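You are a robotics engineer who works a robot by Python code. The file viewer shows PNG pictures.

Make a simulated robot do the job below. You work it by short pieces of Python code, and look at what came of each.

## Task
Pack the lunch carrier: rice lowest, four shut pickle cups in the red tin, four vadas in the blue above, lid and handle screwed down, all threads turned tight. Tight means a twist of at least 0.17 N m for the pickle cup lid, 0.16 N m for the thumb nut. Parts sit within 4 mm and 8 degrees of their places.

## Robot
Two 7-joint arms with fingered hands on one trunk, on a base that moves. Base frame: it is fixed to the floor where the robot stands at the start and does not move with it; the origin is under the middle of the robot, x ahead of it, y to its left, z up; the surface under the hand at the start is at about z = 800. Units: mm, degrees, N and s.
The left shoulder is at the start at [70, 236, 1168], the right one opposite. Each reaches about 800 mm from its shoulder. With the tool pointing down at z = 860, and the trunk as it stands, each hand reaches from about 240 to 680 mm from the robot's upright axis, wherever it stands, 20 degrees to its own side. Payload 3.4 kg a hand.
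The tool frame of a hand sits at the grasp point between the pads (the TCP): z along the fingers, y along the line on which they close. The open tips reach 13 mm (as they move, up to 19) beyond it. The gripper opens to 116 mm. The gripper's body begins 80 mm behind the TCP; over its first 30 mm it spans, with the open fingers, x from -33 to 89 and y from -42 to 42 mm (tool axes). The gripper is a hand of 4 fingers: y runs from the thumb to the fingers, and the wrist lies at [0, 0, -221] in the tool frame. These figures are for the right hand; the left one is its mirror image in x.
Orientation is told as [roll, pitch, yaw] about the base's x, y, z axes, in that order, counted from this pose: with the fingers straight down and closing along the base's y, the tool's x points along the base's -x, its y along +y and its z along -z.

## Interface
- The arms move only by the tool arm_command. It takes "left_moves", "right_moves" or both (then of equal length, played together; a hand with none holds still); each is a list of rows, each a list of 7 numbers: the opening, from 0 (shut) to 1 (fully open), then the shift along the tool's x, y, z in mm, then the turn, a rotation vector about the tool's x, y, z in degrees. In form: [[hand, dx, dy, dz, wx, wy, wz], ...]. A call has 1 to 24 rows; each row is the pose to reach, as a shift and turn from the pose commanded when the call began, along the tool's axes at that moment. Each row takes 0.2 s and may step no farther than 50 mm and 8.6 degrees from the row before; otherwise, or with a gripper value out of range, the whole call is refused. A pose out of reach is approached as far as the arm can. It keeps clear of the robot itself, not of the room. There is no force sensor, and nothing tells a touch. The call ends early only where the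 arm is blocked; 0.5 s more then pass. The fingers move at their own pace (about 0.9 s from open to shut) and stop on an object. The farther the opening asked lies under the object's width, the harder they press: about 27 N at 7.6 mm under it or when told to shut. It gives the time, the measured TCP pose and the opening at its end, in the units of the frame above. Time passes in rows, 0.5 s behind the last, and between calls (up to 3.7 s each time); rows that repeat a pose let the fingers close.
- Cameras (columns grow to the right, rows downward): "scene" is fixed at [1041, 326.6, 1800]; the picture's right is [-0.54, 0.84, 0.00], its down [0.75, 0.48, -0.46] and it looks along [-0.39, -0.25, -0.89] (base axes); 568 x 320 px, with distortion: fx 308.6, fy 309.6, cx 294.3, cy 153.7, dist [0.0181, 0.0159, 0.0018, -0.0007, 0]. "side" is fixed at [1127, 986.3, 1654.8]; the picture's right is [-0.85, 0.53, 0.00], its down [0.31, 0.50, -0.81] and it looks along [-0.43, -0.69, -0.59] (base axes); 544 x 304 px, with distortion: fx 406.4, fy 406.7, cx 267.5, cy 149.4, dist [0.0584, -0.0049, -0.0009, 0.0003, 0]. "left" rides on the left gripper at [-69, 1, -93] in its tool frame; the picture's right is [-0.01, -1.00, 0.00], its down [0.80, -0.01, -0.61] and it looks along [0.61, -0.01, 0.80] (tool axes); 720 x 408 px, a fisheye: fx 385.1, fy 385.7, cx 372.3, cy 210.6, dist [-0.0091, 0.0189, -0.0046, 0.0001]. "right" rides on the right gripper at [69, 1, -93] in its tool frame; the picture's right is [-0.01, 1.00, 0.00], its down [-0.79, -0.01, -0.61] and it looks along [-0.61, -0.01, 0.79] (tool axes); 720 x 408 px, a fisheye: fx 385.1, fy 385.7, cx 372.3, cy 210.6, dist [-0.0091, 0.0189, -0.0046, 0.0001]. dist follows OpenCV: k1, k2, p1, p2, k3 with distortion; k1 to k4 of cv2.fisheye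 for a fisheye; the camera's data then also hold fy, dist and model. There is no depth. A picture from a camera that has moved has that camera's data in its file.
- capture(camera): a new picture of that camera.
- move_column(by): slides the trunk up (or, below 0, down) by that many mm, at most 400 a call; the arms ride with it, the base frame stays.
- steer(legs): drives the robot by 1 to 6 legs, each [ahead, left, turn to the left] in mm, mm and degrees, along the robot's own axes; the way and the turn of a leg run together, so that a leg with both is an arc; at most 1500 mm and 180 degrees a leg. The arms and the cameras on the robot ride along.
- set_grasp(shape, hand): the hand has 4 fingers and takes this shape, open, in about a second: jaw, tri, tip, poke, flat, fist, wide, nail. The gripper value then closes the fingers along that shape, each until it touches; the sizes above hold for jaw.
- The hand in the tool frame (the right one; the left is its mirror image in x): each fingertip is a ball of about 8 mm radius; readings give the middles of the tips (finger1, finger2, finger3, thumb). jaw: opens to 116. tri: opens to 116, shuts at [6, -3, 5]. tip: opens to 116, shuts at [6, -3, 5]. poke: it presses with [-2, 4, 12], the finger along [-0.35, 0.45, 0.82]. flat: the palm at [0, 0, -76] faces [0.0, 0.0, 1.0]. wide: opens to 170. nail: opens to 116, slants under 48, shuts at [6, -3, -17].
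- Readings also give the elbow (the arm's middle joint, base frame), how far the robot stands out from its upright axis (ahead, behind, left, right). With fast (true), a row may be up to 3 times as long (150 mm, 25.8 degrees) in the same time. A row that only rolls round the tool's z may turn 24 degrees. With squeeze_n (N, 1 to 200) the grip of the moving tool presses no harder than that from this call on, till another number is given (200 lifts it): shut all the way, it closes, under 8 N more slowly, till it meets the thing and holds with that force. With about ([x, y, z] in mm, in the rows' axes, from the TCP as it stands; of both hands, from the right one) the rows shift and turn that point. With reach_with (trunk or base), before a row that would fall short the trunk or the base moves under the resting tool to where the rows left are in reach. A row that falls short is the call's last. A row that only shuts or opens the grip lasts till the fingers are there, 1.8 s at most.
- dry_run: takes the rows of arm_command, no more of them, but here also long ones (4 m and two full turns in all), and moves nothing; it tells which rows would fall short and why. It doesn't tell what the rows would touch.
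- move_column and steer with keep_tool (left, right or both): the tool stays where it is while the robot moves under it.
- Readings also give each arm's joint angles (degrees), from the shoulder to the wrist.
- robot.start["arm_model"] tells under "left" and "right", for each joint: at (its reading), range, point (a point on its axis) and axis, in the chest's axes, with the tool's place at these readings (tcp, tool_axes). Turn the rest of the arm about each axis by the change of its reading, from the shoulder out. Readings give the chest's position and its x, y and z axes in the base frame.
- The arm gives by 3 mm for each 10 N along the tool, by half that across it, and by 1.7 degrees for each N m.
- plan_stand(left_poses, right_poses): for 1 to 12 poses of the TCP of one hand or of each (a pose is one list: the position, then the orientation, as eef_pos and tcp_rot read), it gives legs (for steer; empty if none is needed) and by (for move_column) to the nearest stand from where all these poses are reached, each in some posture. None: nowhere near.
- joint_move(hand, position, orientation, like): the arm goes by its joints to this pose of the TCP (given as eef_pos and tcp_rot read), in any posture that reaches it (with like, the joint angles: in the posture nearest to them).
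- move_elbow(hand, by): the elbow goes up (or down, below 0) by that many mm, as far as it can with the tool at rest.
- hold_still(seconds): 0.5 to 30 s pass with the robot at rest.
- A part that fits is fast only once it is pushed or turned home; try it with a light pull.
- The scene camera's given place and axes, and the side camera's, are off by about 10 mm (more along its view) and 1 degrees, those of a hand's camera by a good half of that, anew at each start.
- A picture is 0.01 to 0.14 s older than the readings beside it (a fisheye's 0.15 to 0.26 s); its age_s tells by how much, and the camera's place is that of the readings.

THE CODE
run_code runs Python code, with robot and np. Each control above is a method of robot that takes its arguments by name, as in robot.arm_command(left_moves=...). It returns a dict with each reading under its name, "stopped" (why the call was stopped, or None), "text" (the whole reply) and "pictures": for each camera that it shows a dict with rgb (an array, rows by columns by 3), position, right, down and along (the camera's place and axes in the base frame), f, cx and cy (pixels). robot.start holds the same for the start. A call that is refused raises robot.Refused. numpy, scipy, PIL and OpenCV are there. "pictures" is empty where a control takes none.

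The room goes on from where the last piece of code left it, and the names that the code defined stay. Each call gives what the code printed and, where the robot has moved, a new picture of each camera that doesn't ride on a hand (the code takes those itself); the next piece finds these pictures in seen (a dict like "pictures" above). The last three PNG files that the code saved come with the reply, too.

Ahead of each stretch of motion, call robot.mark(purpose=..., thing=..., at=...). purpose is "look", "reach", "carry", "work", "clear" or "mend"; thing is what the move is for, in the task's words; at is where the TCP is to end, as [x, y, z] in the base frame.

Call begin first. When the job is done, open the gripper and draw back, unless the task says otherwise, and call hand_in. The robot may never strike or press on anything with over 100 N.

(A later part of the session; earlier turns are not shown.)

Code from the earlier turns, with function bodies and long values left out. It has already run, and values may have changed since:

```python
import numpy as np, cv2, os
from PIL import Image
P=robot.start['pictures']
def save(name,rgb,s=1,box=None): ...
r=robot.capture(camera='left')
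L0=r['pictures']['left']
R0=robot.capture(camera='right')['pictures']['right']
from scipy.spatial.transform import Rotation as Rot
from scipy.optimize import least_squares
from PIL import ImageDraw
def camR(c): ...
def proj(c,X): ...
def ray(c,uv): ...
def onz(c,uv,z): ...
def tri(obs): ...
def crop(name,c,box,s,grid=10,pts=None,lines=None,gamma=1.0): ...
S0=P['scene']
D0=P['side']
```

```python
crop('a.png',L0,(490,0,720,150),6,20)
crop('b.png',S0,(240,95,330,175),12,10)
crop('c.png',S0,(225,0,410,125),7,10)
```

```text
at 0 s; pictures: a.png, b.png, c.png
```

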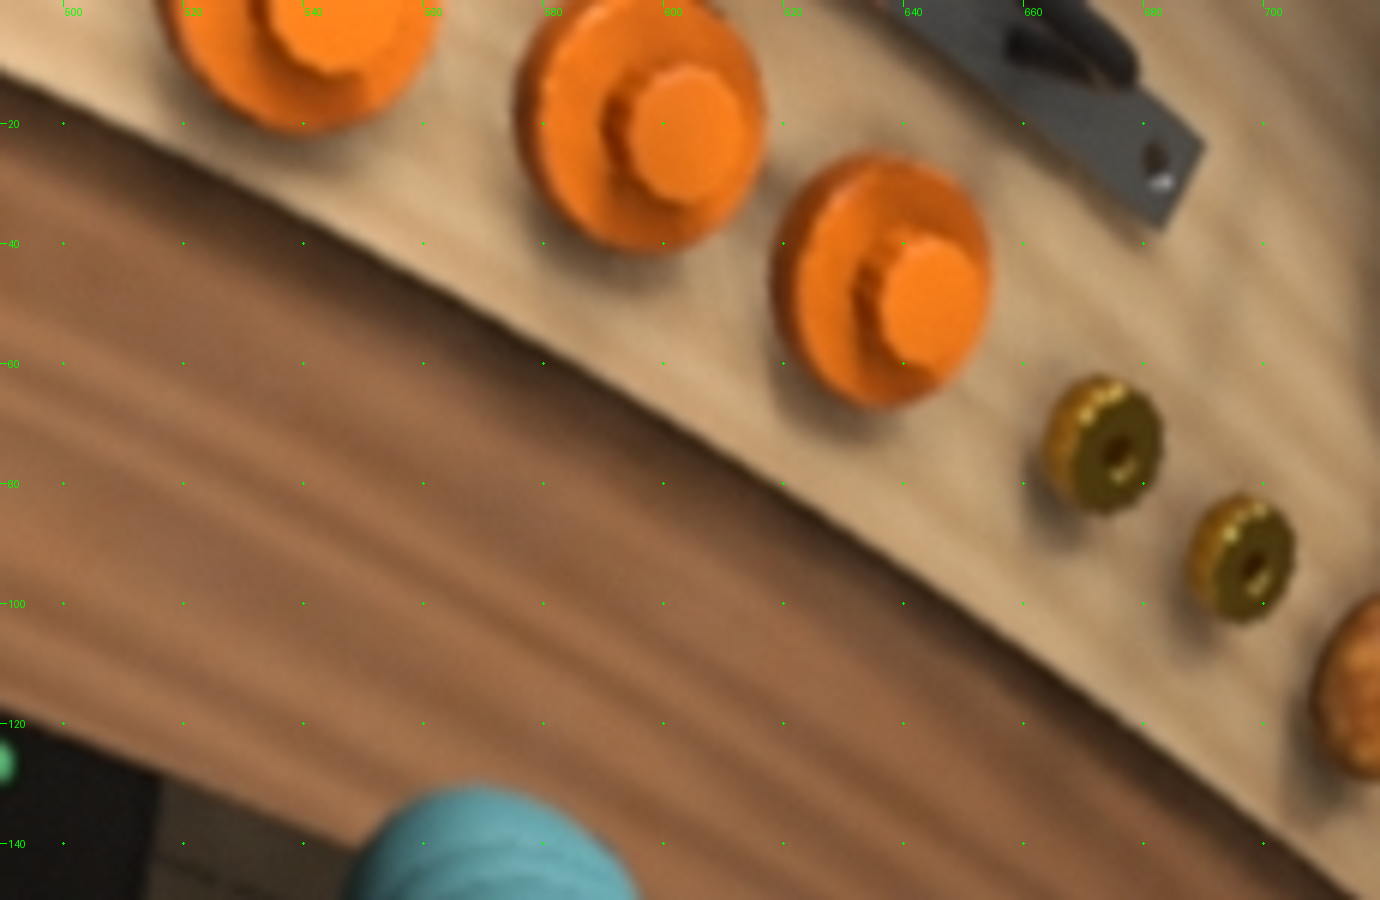

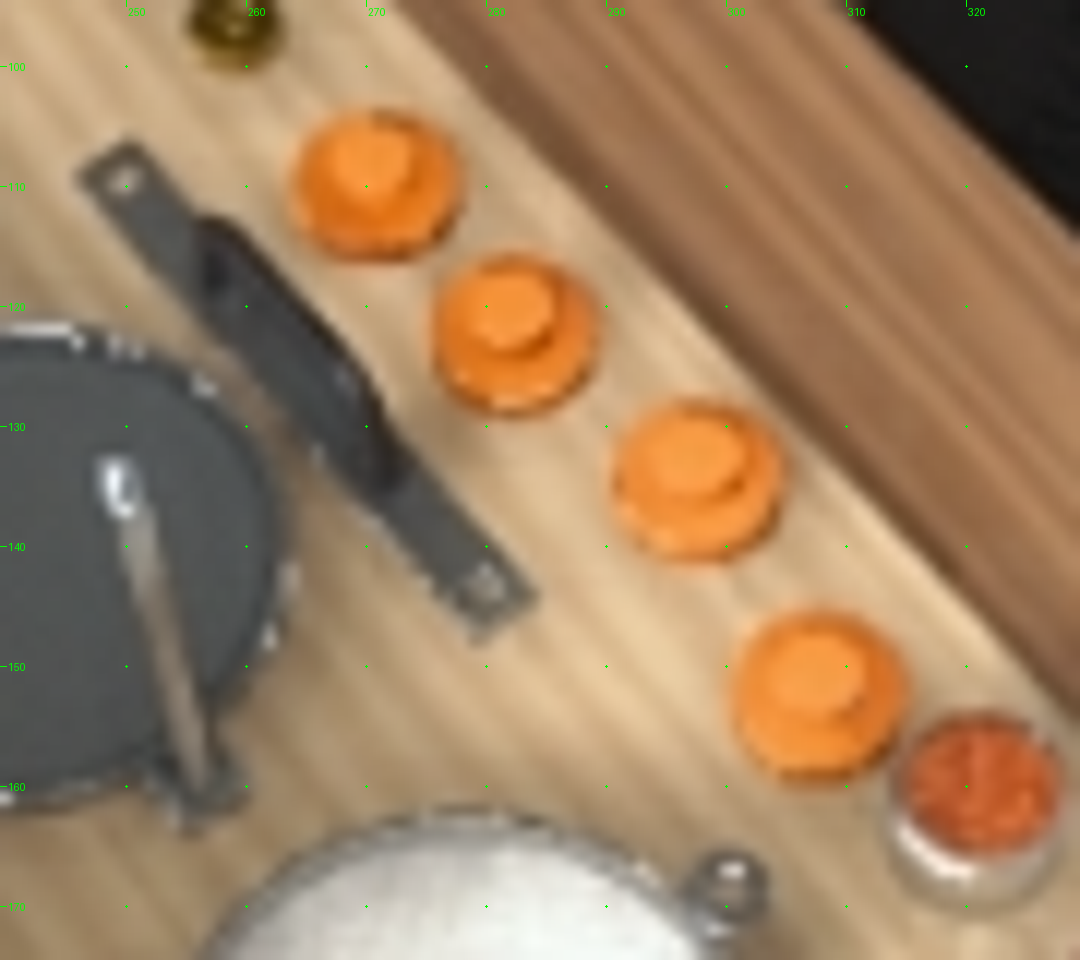

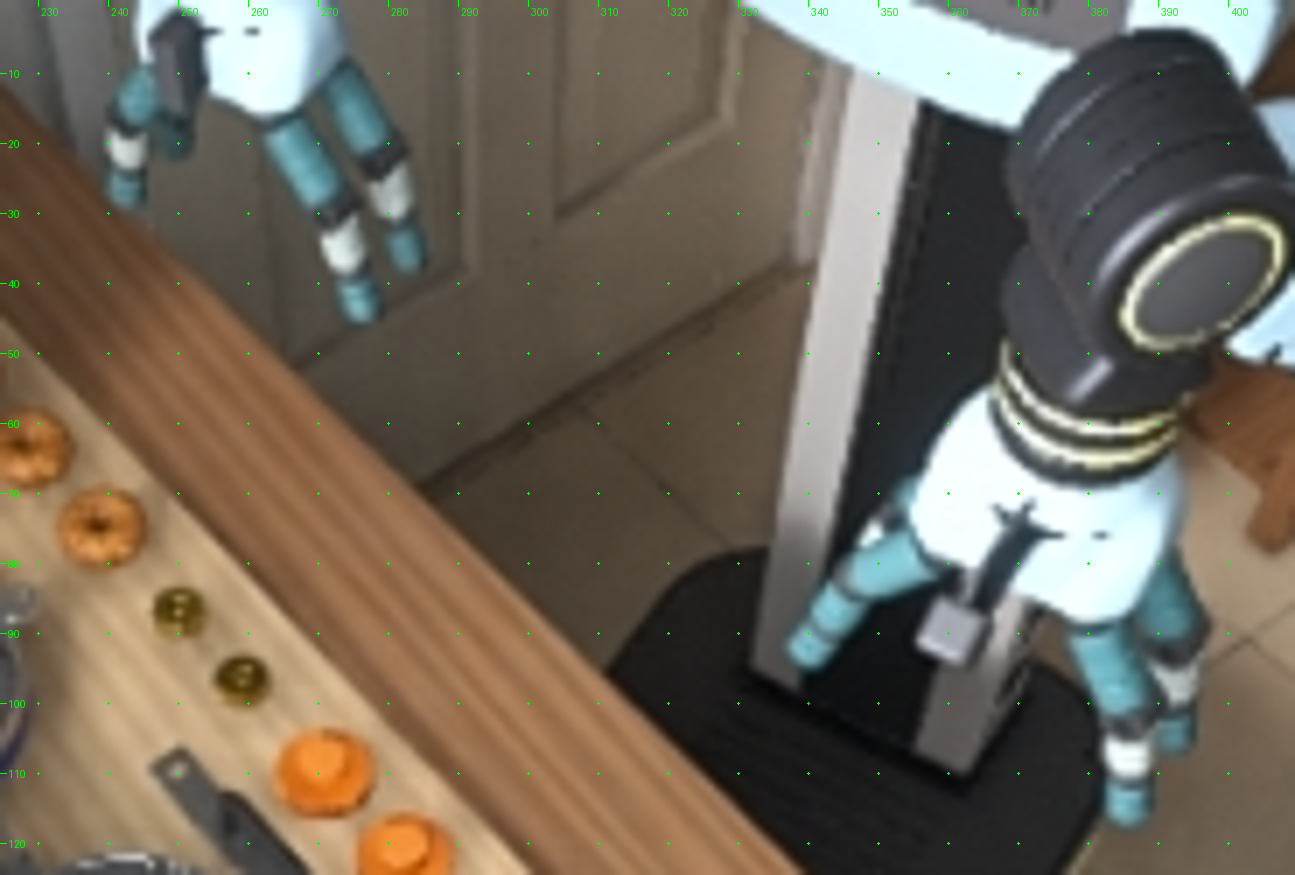

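```python
R_ref=np.diag([-1.,1.,-1.])
def Rtool(rpy): return Rot.from_euler('xyz',rpy,degrees=True).as_matrix()@R_ref
def tips(st,h): return np.array(st[h+'_eef_pos'])+np.array(st[h+'_fingertips'])@Rtool(st[h+'_tcp_rot']).T
st=robot.start
tp=np.vstack([tips(st,'left'),tips(st,'right'),[L0['position']],[R0['position']]])
print(proj(S0,tp)); print(proj(D0,tp))
crop('a.png',S0,(225,0,410,125),7,10,pts=proj(S0,tp))
crop('b.png',D0,(230,0,350,125),9,10,pts=proj(D0,tp))
a=crop(None,L0,(0,100,720,300),2,0,pts=proj(L0,tp[:4]));b=crop(None,R0,(0,100,720,300),2,0,pts=proj(R0,tp[4:8]))
im=Image.new('RGB',(1440,800));im.paste(a,(0,0));im.paste(b,(0,400));im.save('c.png')
```

```text
[[385.28 121.64]
 [391.03 111.36]
 [347.02  90.02]
 [340.65  99.57]
 [283.8   44.53]
 [277.13  51.5 ]
 [244.06  35.59]
 [250.92  28.78]
 [361.44 100.96]
 [273.58   1.05]]
[[318.37 110.63]
 [329.75 106.48]
 [300.13  86.31]
 [289.12  89.8 ]
 [275.48  61.54]
 [266.08  63.65]
 [247.15  50.79]
 [256.1   48.6 ]
 [289.22  70.54]
 [277.33  24.6 ]]
at 0 s; pictures: a.png, b.png, c.png
```

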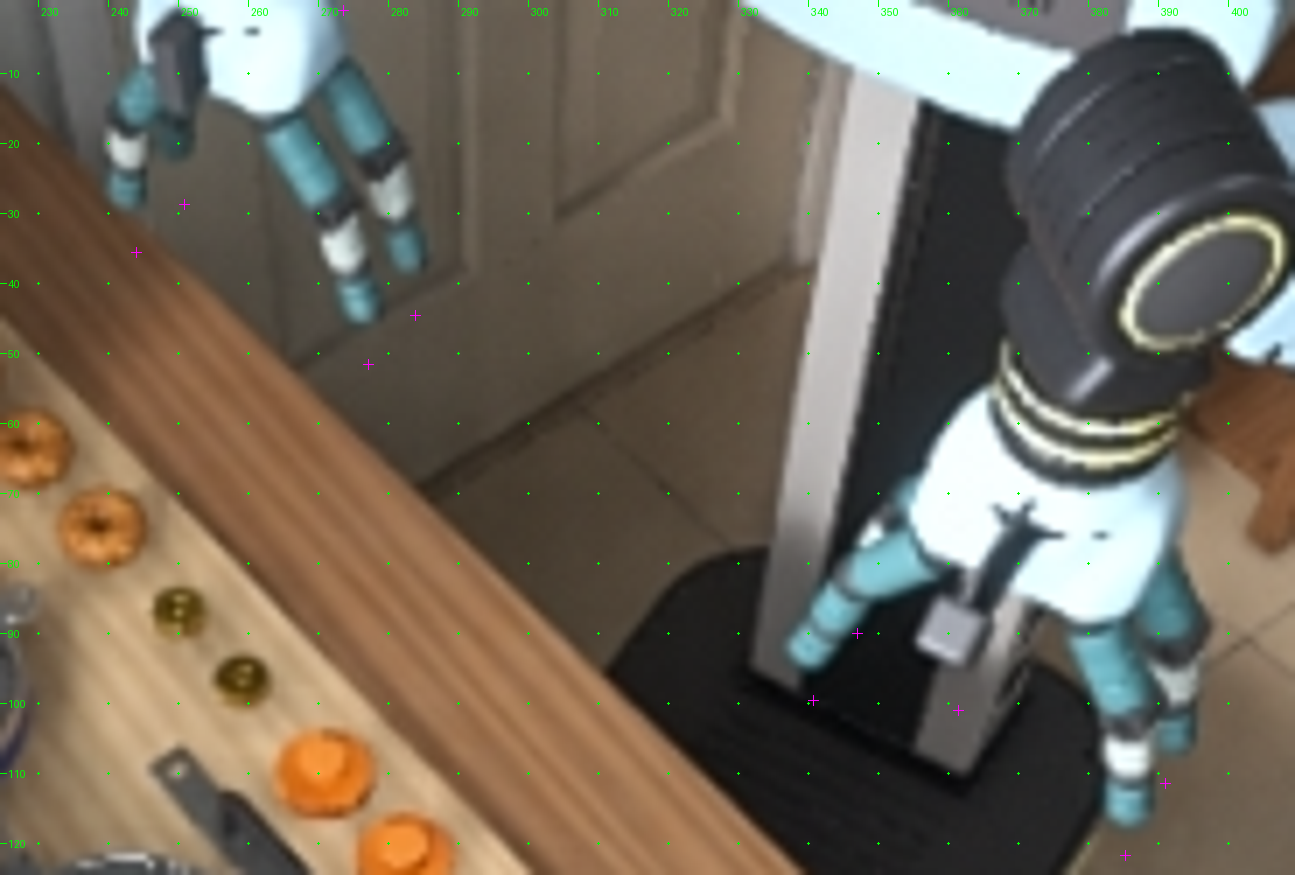

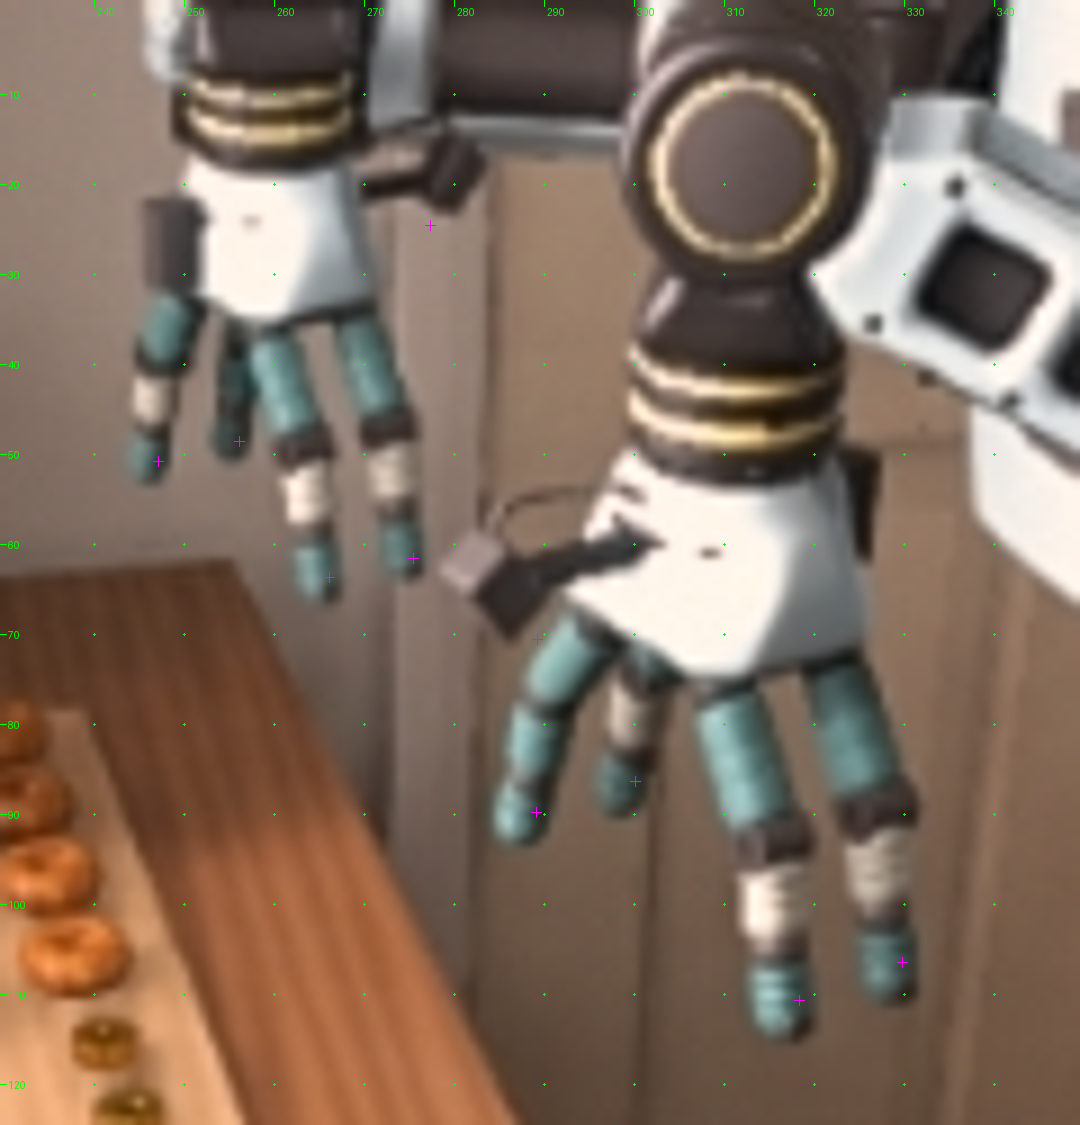

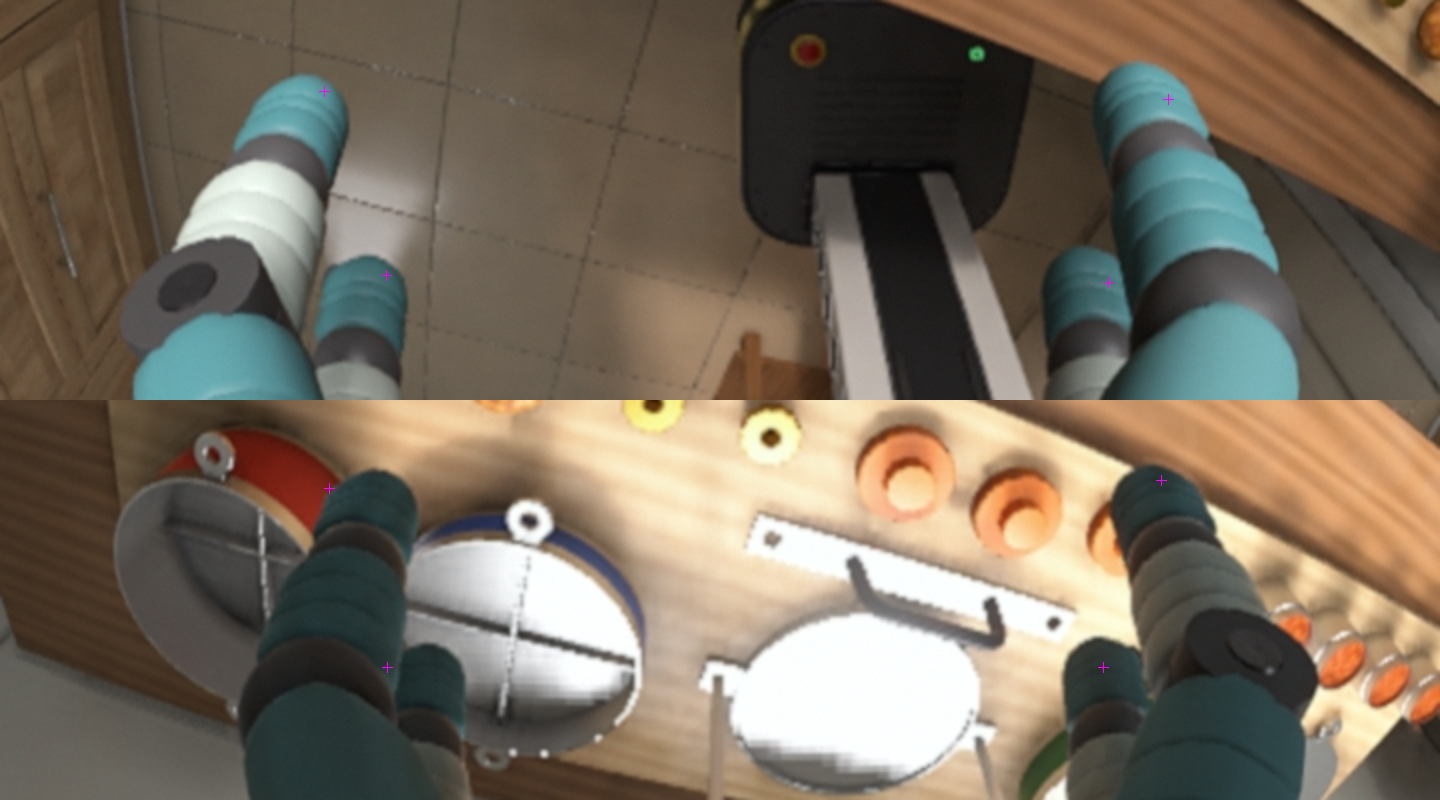

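```python
def tile(name,ims,cols=2):
    w=max(i.width for i in ims);h=max(i.height for i in ims); rows=(len(ims)+cols-1)//cols
    im=Image.new('RGB',(w*cols,h*rows))
    for k,i in enumerate(ims): im.paste(i,((k%cols)*w,(k//cols)*h))
    im.save(name)
tile('a.png',[crop(None,R0,b,8,10,gamma=.6) for b in [(145,120,225,190),(540,120,620,190),(175,205,255,275),(515,205,595,275)]])
tile('b.png',[crop(None,L0,b,8,10,gamma=.8) for b in [(110,125,190,195),(535,120,615,190),(140,215,220,285),(505,210,585,280)]])
```

```text
at 0 s; pictures: a.png, b.png
```

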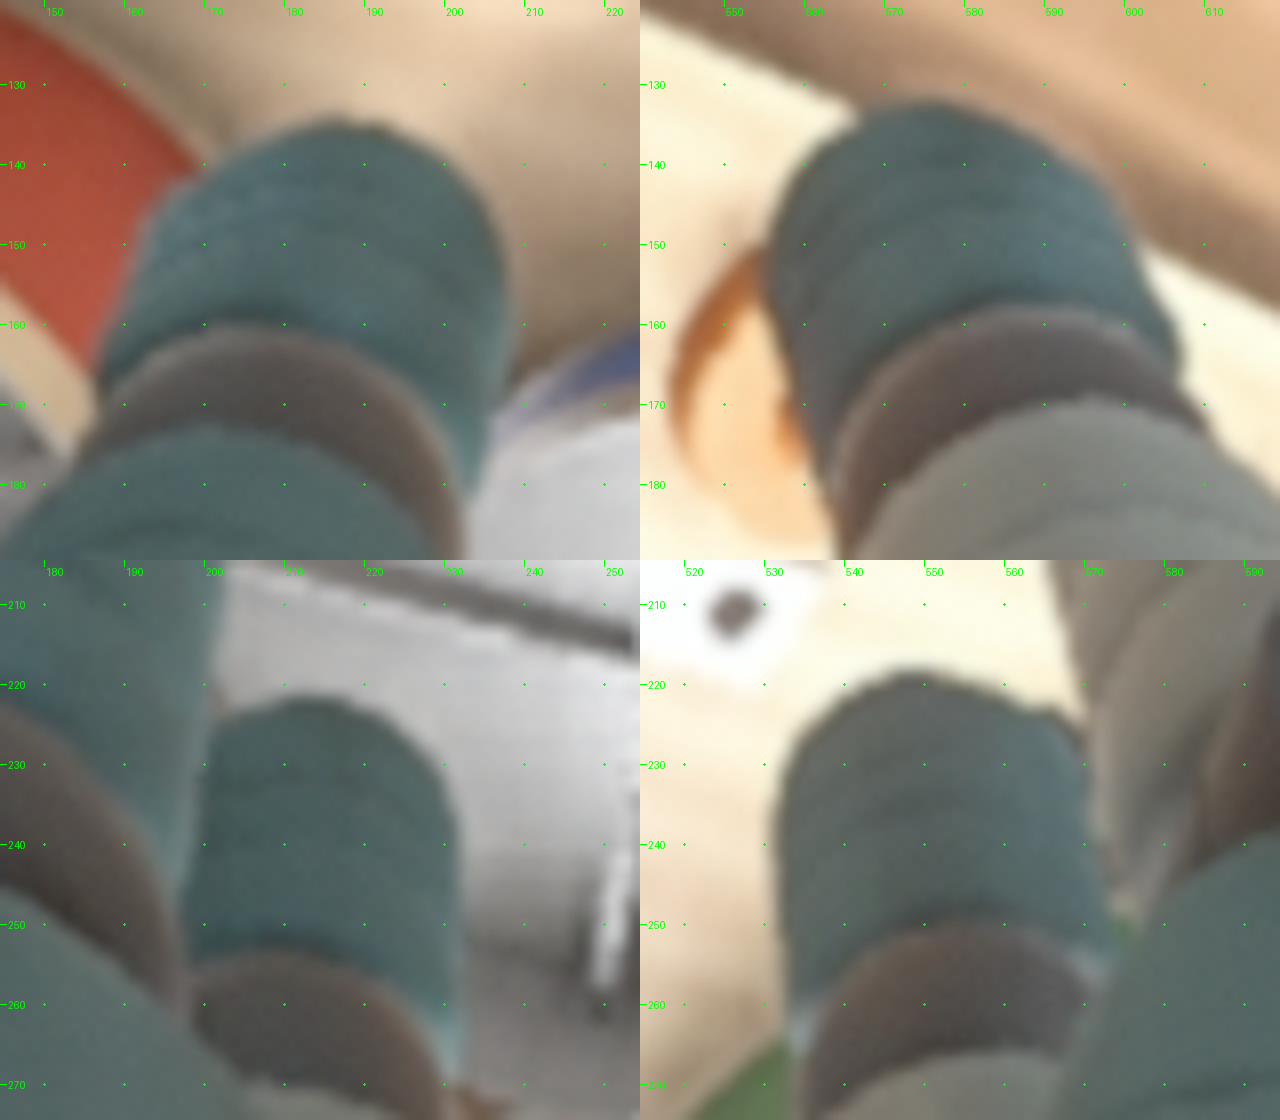

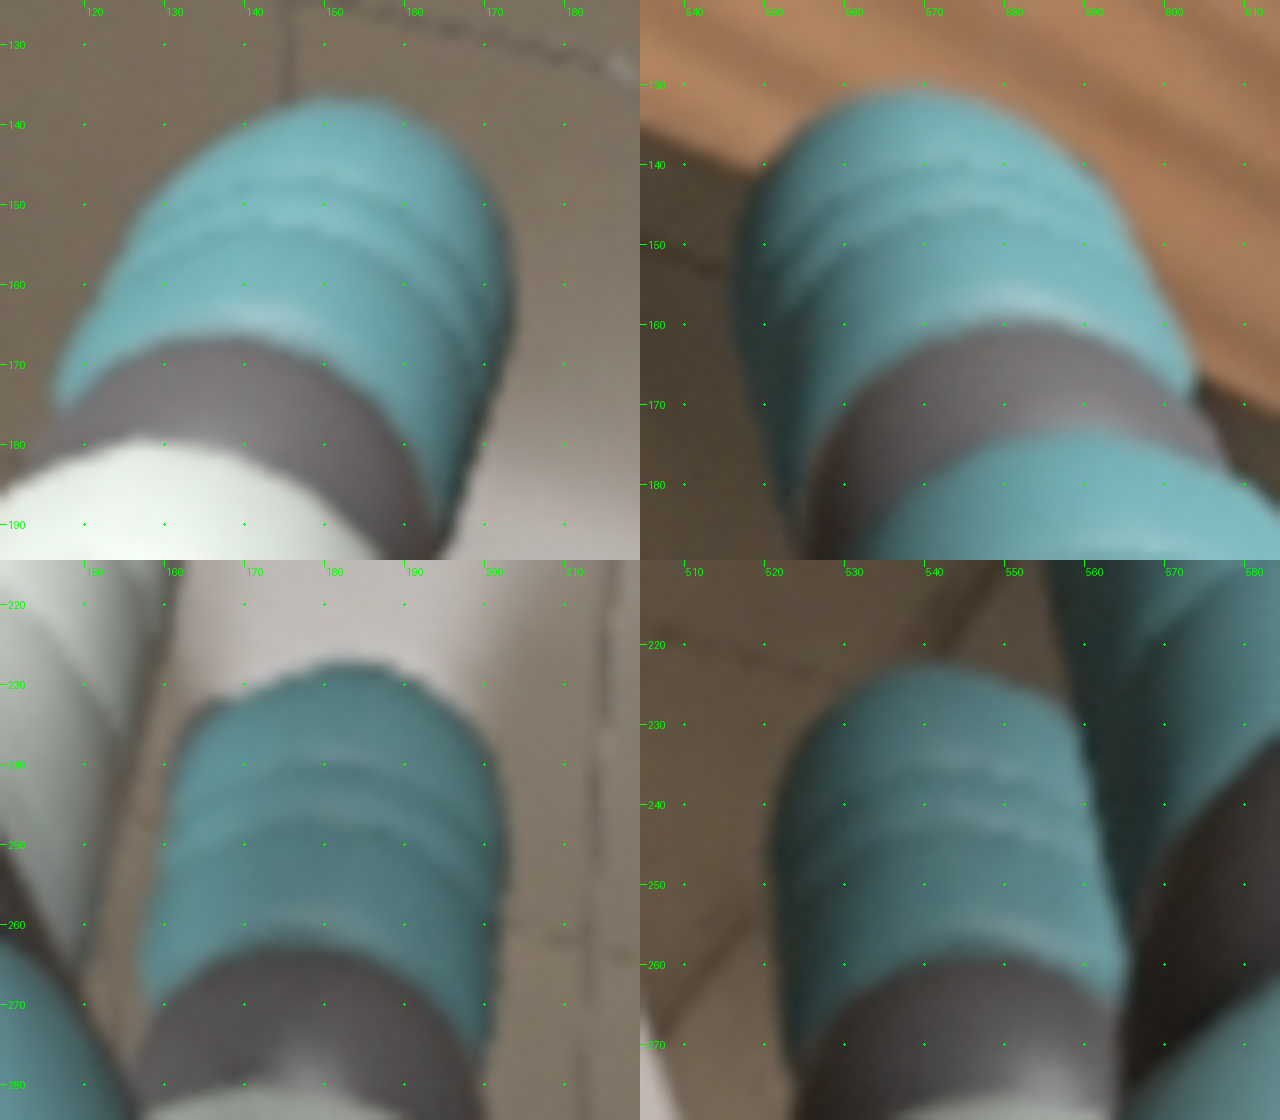

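```python
# image store: id -> (camera name, raw camera dict)
IM={'S0':('scene',S0),'D0':('side',D0),'R0':('right',R0),'L0':('left',L0)}
OBS={
'bc_nr':dict(S0=(214.1,33.5),D0=(238.5,78.5)),'bc_fr':dict(S0=(145,70.5),D0=(165.5,84.8)),
'bc_nl':dict(S0=(388.6,218),D0=(306.5,252.3)),'bc_fl':dict(S0=(309.5,288.7),D0=(178.5,276.6)),
'nut1':dict(S0=(250.2,86.3),D0=(241.2,114.5),R0=(326,101.3),L0=(698.7,93.7)),
'nut2':dict(S0=(259,96),D0=(243.8,122.3),R0=(385,118.3),L0=(676,74.7)),
'lid1':dict(S0=(270.3,108),D0=(247.3,132),R0=(455,143.5),L0=(644.5,49.5)),
'lid2':dict(S0=(282,120),D0=(251.2,142.7),R0=(511.5,163.3),L0=(604,21.8)),
'lid3':dict(S0=(297.3,132.7),D0=(259.2,154.6),L0=(545.5,0.5)),
'lid4':dict(S0=(307.7,150.7),D0=(258.5,169.5)),
'h1':dict(S0=(249.9,109.5),R0=(385.7,168.8),L0=(682.2,26.5)),'h2':dict(S0=(279.8,143.3),R0=(526.2,210.8)),
'hc1':dict(S0=(246,109),D0=(225.7,128.8),R0=(372,174),L0=(690.3,23.7)),
'hc2':dict(S0=(250.5,106.2),D0=(232,127.8),R0=(379,156),L0=(683,37.8)),
'hc3':dict(S0=(284.3,144.3),D0=(241.5,161),R0=(538,205.5)),'hc4':dict(S0=(279.5,148.2),D0=(235,161.8),R0=(529,221)),
'rod1':dict(S0=(214.8,93.2),D0=(196.2,87),R0=(354.5,372)),'rod2':dict(S0=(248.9,133.5),D0=(201.6,115.8)),
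'rod1b':dict(S0=(226.5,125),R0=(358.5,238)),'rod2b':dict(S0=(256,160),R0=(489,269)),
'red_n':dict(S0=(204.7,52.3),D0=(218,80.8),R0=(106,127)),'red_f':dict(S0=(161.3,75.7),D0=(172,85.2)),
'blue_n':dict(S0=(227.3,85.7),D0=(221.2,107.2),R0=(264.3,159.5)),'blue_f':dict(S0=(184.2,111),D0=(172,113),R0=(245.5,278)),
'green_n':dict(S0=(300.4,168.2),D0=(239.7,176.5)),'green_f':dict(S0=(253.5,202.8),D0=(177.5,185.7),R0=(527.5,338)),
'top_n':dict(S0=(340,216),D0=(253.5,230),R0=(664,263)),'top_f':dict(S0=(293.8,255),D0=(184,241.8)),
'top_k':dict(S0=(317.7,234.3),D0=(219,231.5)),
'cup1':dict(S0=(321.3,159.7),D0=(265.2,177.2)),'cup2':dict(S0=(336.4,176.3),D0=(270.7,193.3),R0=(670.5,231.5)),
'cup3':dict(S0=(352.3,193.5),D0=(277,211),R0=(694,242)),'cup4':dict(S0=(369.3,211.8),D0=(284,231.3)),
'v1':dict(S0=(208.5,42),D0=(229,80.5),R0=(68,48)),'v2':dict(S0=(218.2,52.3),D0=(231.7,87.5),R0=(121.5,56.5)),
'v3':dict(S0=(228.2,63.3),D0=(234.3,95.5),R0=(183,69.5)),'v4':dict(S0=(238.7,74.6),D0=(237.5,104.5),R0=(252.5,84.5)),
'blue_x':dict(S0=(207.5,101.5),R0=(256.5,216)),'red_x':dict(S0=(186,71.5),R0=(130.5,177.5)),
}
nomR=np.array([[19,66,5],[-19,66,5],[-19,-66,5],[19,-66,5.]]); nomL=nomR*[-1,1,1]
tL=np.array(st['left_eef_pos'])+nomL@Rtool(st['left_tcp_rot']).T; tR=np.array(st['right_eef_pos'])+nomR@Rtool(st['right_tcp_rot']).T
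KNOWN=[] # (image id, X, uv, sigma px)
for X,uv in [(tL[0],(385.7,114.3)),(tL[1],(392.3,104.2)),(tL[3],(339.7,92.2)),(tR[0],(282.7,35.7)),(tR[1],(275.9,43)),(tR[2],(242.6,26.5)),(tR[3],(249.5,19.5))]: KNOWN.append(('S0',X,uv,.7))
for X,uv in zip(np.vstack([tL,tR]),[(316.2,111.3),(328.3,107.5),(298.3,87.2),(287.2,90.3),(274.2,61.5),(264.8,64),(246,51),(255.2,48.5)]): KNOWN.append(('D0',X,uv,.7))
for X,uv in zip(tR,[(578.5,155.3),(551,238),(212,241.3),(184.5,157.5)]): KNOWN.append(('R0',X,uv,1.5))
for X,uv in zip(tL,[(150,160.5),(182,248),(542,243.5),(570.5,155)]): KNOWN.append(('L0',X,uv,1.5))
CAL={k:np.zeros(6) for k in('scene','side','left','right')}
def fix(c,name,d=None,e=None):
    d=CAL[name] if d is None else d
    if e is not None: d=d+e
    M=camR(c); o=dict(c); o['position']=np.array(c['position'])+d[:3]@M
    M2=Rot.from_rotvec(np.radians(d[3:])).as_matrix().T@M
    o['right'],o['down'],o['along']=M2; return o
PT={}; EPS={}
def bundle(verbose=True,extra=None,spos=0.4,srot=0.08):
    names=[n for n in OBS if len(OBS[n])>=2]; cams=list(CAL)
    hid=[i for i in IM if IM[i][0] in('left','right')]
    x0=[CAL[k] for k in cams]+[EPS.get(i,np.zeros(6)) for i in hid]+[tri([(fix(IM[i][1],IM[i][0]),uv[:2]) for i,uv in OBS[n].items()])[0] for n in names]
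    x0=np.concatenate(x0); n0=24+6*len(hid)
    byim={i:[] for i in IM}
    for j,n in enumerate(names):
        for i,uv in OBS[n].items(): byim[i].append((j,uv))
    def res(x,det=False):
        d={k:x[6*j:6*j+6] for j,k in enumerate(cams)}; e={i:x[24+6*j:30+6*j] for j,i in enumerate(hid)}
        X=x[n0:].reshape(-1,3); r=[]; D=[]
        for i in IM:
            nm,c=IM[i]; c=fix(c,nm,d[nm],e.get(i))
            if byim[i]:
                js=[j for j,_ in byim[i]]; uv=np.array([u[:2] for _,u in byim[i]]); sg=np.array([u[2] if len(u)>2 else (.45 if nm in('scene','side') else .7) for _,u in byim[i]])
                q=proj(c,X[js])-uv; r.append((q/sg[:,None]).ravel())
                if det: D+=[(i,names[j],a) for j,a in zip(js,q)]
            K=[k for k in KNOWN if k[0]==i]
            if K:
                c2=fix(IM[i][1],nm,d[nm])
                q=proj(c2,[k[1] for k in K])-np.array([k[2] for k in K]); r.append((q/np.array([k[3] for k in K])[:,None]).ravel())
                if det: D+=[(i,'known',a) for a in q]
        for k in cams:
            s=np.array([8,8,15,.8,.8,.8]) if k in('scene','side') else np.array([4,4,6,.5,.5,.5]); r.append(d[k]/s)
        for i in hid: r.append(e[i]/np.array([spos]*3+[srot]*3))
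        if extra: r.append(np.array(extra(dict(zip(names,X)))))
        return D if det else np.concatenate(r)
    s=least_squares(res,x0,loss='soft_l1',f_scale=2.)
    for j,k in enumerate(cams): CAL[k]=s.x[6*j:6*j+6]
    for j,i in enumerate(hid): EPS[i]=s.x[24+6*j:30+6*j]
    C=np.linalg.pinv(s.jac.T@s.jac); sd=np.sqrt(np.diag(C))
    for j,n in enumerate(names): PT[n]=s.x[n0+3*j:n0+3*j+3]
    print('cost',s.cost,len(s.fun))
    for j,k in enumerate(cams): print(k,CAL[k],sd[6*j:6*j+6])
    if verbose:
        for j,n in enumerate(names):
            if verbose is True or n in verbose: print(n,PT[n].round(1),sd[n0+3*j:n0+3*j+3].round(1))
    print([(i,n,a.round(1).tolist()) for i,n,a in res(s.x,True) if np.hypot(*a)>1.5])
def extra(X):
    r=[(X['bc_nr'][2]-X['bc_nl'][2])/1,(X['bc_fr'][2]-X['bc_fl'][2])/1,(X['bc_nr'][2]-X['bc_fr'][2])/1]
    for a,b in [('nut1','nut2'),('lid1','lid2'),('lid2','lid3'),('lid3','lid4'),('h1','h2'),('hc1','hc2'),('hc2','hc3'),('hc3','hc4'),('h1','hc1'),('rod1','rod2'),('rod1b','rod2b'),('red_n','red_f'),('blue_n','blue_f'),('green_n','green_f'),('top_n','top_f'),('cup1','cup2'),('cup2','cup3'),('cup3','cup4'),('v1','v2'),('v2','v3'),('v3','v4')]: r.append((X[a][2]-X[b][2])/.5)
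    for k in(0,1): r+=[(X['rod1'][k]-X['rod1b'][k])/.7,(X['rod2'][k]-X['rod2b'][k])/.7]
    return r
bundle(extra=extra)
for a,b in [('h1','h2'),('rod1','rod2'),('red_n','red_f'),('blue_n','blue_f'),('green_n','green_f'),('top_n','top_f'),('bc_nr','bc_nl'),('bc_nr','bc_fr')]:
    d=PT[b]-PT[a]; print(a,b,np.linalg.norm(d).round(1),np.degrees(np.arctan2(d[1],d[0])).round(1),((PT[a]+PT[b])/2).round(1))
```

```text
cost 29.42918486829332 322
scene [ 7.56  5.12 14.03 -0.89 -0.25 -0.2 ] [3.62 3.35 3.3  0.2  0.21 0.15]
side [ 6.83 -1.38  4.82  0.01 -0.01 -0.43] [3.25 2.74 4.88 0.13 0.15 0.19]
left [ 4.27 -3.29 -0.36 -0.21 -0.06  1.04] [0.61 0.68 0.53 0.29 0.19 0.16]
right [-4.33 -3.43 -8.25  0.    0.28  0.04] [0.6  0.64 0.55 0.25 0.17 0.14]
bc_nr [ 327.9 -538.3  810.5] [3.  3.9 2.5]
bc_fr [ 639.1 -642.6  810.5] [2.4 4.2 2.5]
bc_nl [659.2 445.1 810.5] [2.3 2.  2.5]
bc_fl [970.4 340.5 810.3] [2.5 1.9 2.5]
nut1 [ 483.1 -229.8  824.7] [1.2 1.  1.5]
nut2 [ 502.3 -173.1  824.7] [1.2 1.  1.5]
lid1 [ 526.7 -102.1  831. ] [1.1 0.9 1.3]
lid2 [548.6 -36.1 831. ] [1.2 0.9 1.3]
lid3 [560.6  39.5 831. ] [1.2 1.  1.3]
lid4 [603.6 107.4 831. ] [1.7 1.6 1.4]
h1 [ 566.  -171.5  814.9] [1.3 1.  1.4]
h2 [625.4   5.  815. ] [1.6 1.3 1.5]
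hc1 [ 572.8 -186.   814.7] [1.3 1.1 1.4]
hc2 [ 551.1 -178.6  814.5] [1.2 1.  1.4]
hc3 [618.4  20.1 814.5] [1.5 1.2 1.4]
hc4 [641.6  13.7 814.6] [1.6 1.2 1.4]
rod1 [ 665.3 -203.7 1001.7] [1.3 1.  1.2]
rod2 [ 725.4  -26.3 1001.6] [1.4 1.3 1.3]
rod1b [ 665.4 -203.7  816.1] [1.3 1.1 2. ]
rod2b [725.3 -26.2 816.3] [1.5 1.3 2. ]
red_n [ 471.7 -450.7  872.7] [1.3 2.2 2.1]
red_f [ 650.8 -510.4  872.7] [2.  3.2 2.1]
blue_n [ 536.9 -295.7  840.7] [1.2 1.2 1.8]
blue_f [ 714.4 -355.4  840.6] [1.7 1.7 1.8]
green_n [680.8 125.3 848.8] [1.9 1.7 2.1]
green_f [859.6  64.6 848.8] [1.9 1.6 2.1]
top_n [740.2 311.1 816.3] [2.  1.7 2. ]
top_f [918.4 251.6 816.4] [2.3 1.9 2.1]
top_k [830.7 282.8 835.4] [2.2 1.9 3.1]
cup1 [615.8 168.  848.3] [1.8 1.6 1.6]
cup2 [640.3 239.5 848.3] [1.6 1.5 1.6]
cup3 [664.3 310.6 848.4] [1.8 1.6 1.6]
cup4 [688.9 382.6 848.4] [2.  1.7 1.6]
v1 [ 389.5 -513.6  827.5] [1.6 2.5 2. ]
v2 [ 413.1 -441.9  827.5] [1.4 2.  1.9]
v3 [ 437.7 -371.2  827.6] [1.3 1.6 1.9]
v4 [ 460.9 -300.2  827.6] [1.2 1.3 1.9]
blue_x [ 625.7 -325.7  820.5] [1.8 1.6 2.4]
red_x [ 562.1 -483.8  824.6] [2.  2.8 3.1]
[('L0', 'known', [-0.5, 1.5])]
h1 h2 186.2 71.4 [595.7 -83.2 815. ]
rod1 rod2 187.3 71.3 [ 695.3 -115.  1001.7]
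red_n red_f 188.8 -18.4 [ 561.3 -480.6  872.7]
blue_n blue_f 187.3 -18.6 [ 625.7 -325.5  840.7]
green_n green_f 188.8 -18.7 [770.2  94.9 848.8]
top_n top_f 187.8 -18.5 [829.3 281.4 816.4]
bc_nr bc_nl 1037.8 71.4 [493.5 -46.6 810.5]
bc_nr bc_fr 328.2 -18.5 [ 483.5 -590.5  810.5]
at 0 s; pictures: none, as the robot has not moved
```

```python
TH=-18.6; O=np.array([695.3,-115.0,0]); RT=Rot.from_euler('z',TH,degrees=True).as_matrix()
def W(a,b=None,z=None):
    p=np.array(a if b is None else [a,b,z],float); return p@RT.T+O
def T(p): return (np.array(p,float)-O)@RT
for n in PT: print(n,T(PT[n]).round(1),end='; ')
def C(i): return fix(IM[i][1],IM[i][0],e=EPS.get(i))
S,D,Rc,Lc=C('S0'),C('D0'),C('R0'),C('L0')
print()
print('table edge',T(onz(S,[(417.5,203.5),(215,2),(106,54),(300,309)],800)))
print('table edge L',T(onz(Lc,[(126,20),(400,90),(719,225)],800)))
print('robot',T([2.5,1.9,0]))
def circ(c,cen,r,z=None,n=60):
    t=np.linspace(0,2*np.pi,n); cen=np.array(cen,float).copy()
    if z is not None: cen[2]=z
    return proj(c,cen+np.stack([r*np.cos(t),r*np.sin(t),0*t],1))
mid=lambda a,b:(PT[a]+PT[b])/2
def ov(c):
    l=[]
    l+=[circ(c,mid('red_n','red_f'),79,877),circ(c,mid('red_n','red_f'),79,811)]
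    l+=[circ(c,mid('blue_n','blue_f'),79,845),circ(c,mid('blue_n','blue_f'),79,811)]
    l+=[circ(c,mid('green_n','green_f'),79,853),circ(c,mid('green_n','green_f'),79,811)]
    l+=[circ(c,mid('top_n','top_f'),80,816),circ(c,PT['top_k'],14),circ(c,mid('rod1','rod2'),82,818)]
    for k in '1234': l+=[circ(c,PT['cup'+k],21),circ(c,PT['cup'+k],24,811),circ(c,PT['lid'+k],12),circ(c,PT['lid'+k],24,821),circ(c,PT['v'+k],24,822)]
    for k in '12': l+=[circ(c,PT['nut'+k],15),circ(c,PT['nut'+k],4)]
    return l
crop('a.png',Rc,(40,0,720,390),2.6,0,lines=ov(Rc))
crop('b.png',D,(165,70,315,285),6,0,lines=ov(D))
crop('c.png',S,(140,25,400,300),5,0,lines=ov(S))
```

```text
bc_nr [-213.2 -518.4  810.5]; bc_fr [ 115.  -518.   810.5]; bc_nl [-212.9  519.4  810.5]; bc_fl [115.4 519.4 810.3]; nut1 [-164.5 -176.5  824.7]; nut2 [-164.4 -116.6  824.7]; lid1 [-163.9  -41.6  831. ]; lid2 [-164.2   28.   831. ]; lid3 [-176.9  103.4  831. ]; lid4 [-157.8  181.5  831. ]; h1 [-104.5  -94.7  814.9]; h2 [-104.5   91.5  815. ]; hc1 [ -93.4 -106.4  814.7]; hc2 [-116.4 -106.2  814.5]; hc3 [-115.9  103.5  814.5]; hc4 [-91.9 104.9 814.6]; rod1 [  -0.2  -93.7 1001.7]; rod2 [   0.2   93.7 1001.6]; rod1b [ -0.1 -93.6 816.1]; rod2b [  0.1  93.7 816.3]; red_n [-104.8 -389.5  872.7]; red_f [  84.  -388.9  872.7]; blue_n [ -92.5 -221.7  840.7]; blue_f [  94.8 -221.7  840.6]; green_n [-90.4 223.1 848.8]; green_f [ 98.4 222.7 848.8]; top_n [-93.3 418.2 816.3]; top_f [ 94.5 418.6 816.4]; top_k [  1.4 420.2 835.4]; cup1 [-165.7  242.9  848.3]; cup2 [-165.2  318.4  848.3]; cup3 [-165.1  393.5  848.4]; cup4 [-164.8  469.5  848.4]; v1 [-162.6 -475.3  827.5]; v2 [-163.2 -399.8  827.5]; v3 [-162.4 -325.   827.6]; v4 [-163.1 -250.3  827.6]; blue_x [   1.3 -221.8  820.5]; red_x [  -8.6 -392.   824.6]; 
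table edge [[-325.96  545.07  800.  ]
 [-329.6  -699.12  800.  ]
 [ 199.25 -708.36  800.  ]
 [ 169.7   542.02  800.  ]]
table edge L [[-330.04  542.05  800.  ]
 [-336.4   203.02  800.  ]
 [-330.53 -498.68  800.  ]]
robot [-693.9  -110.18    0.  ]
at 0 s; pictures: a.png, b.png, c.png
```

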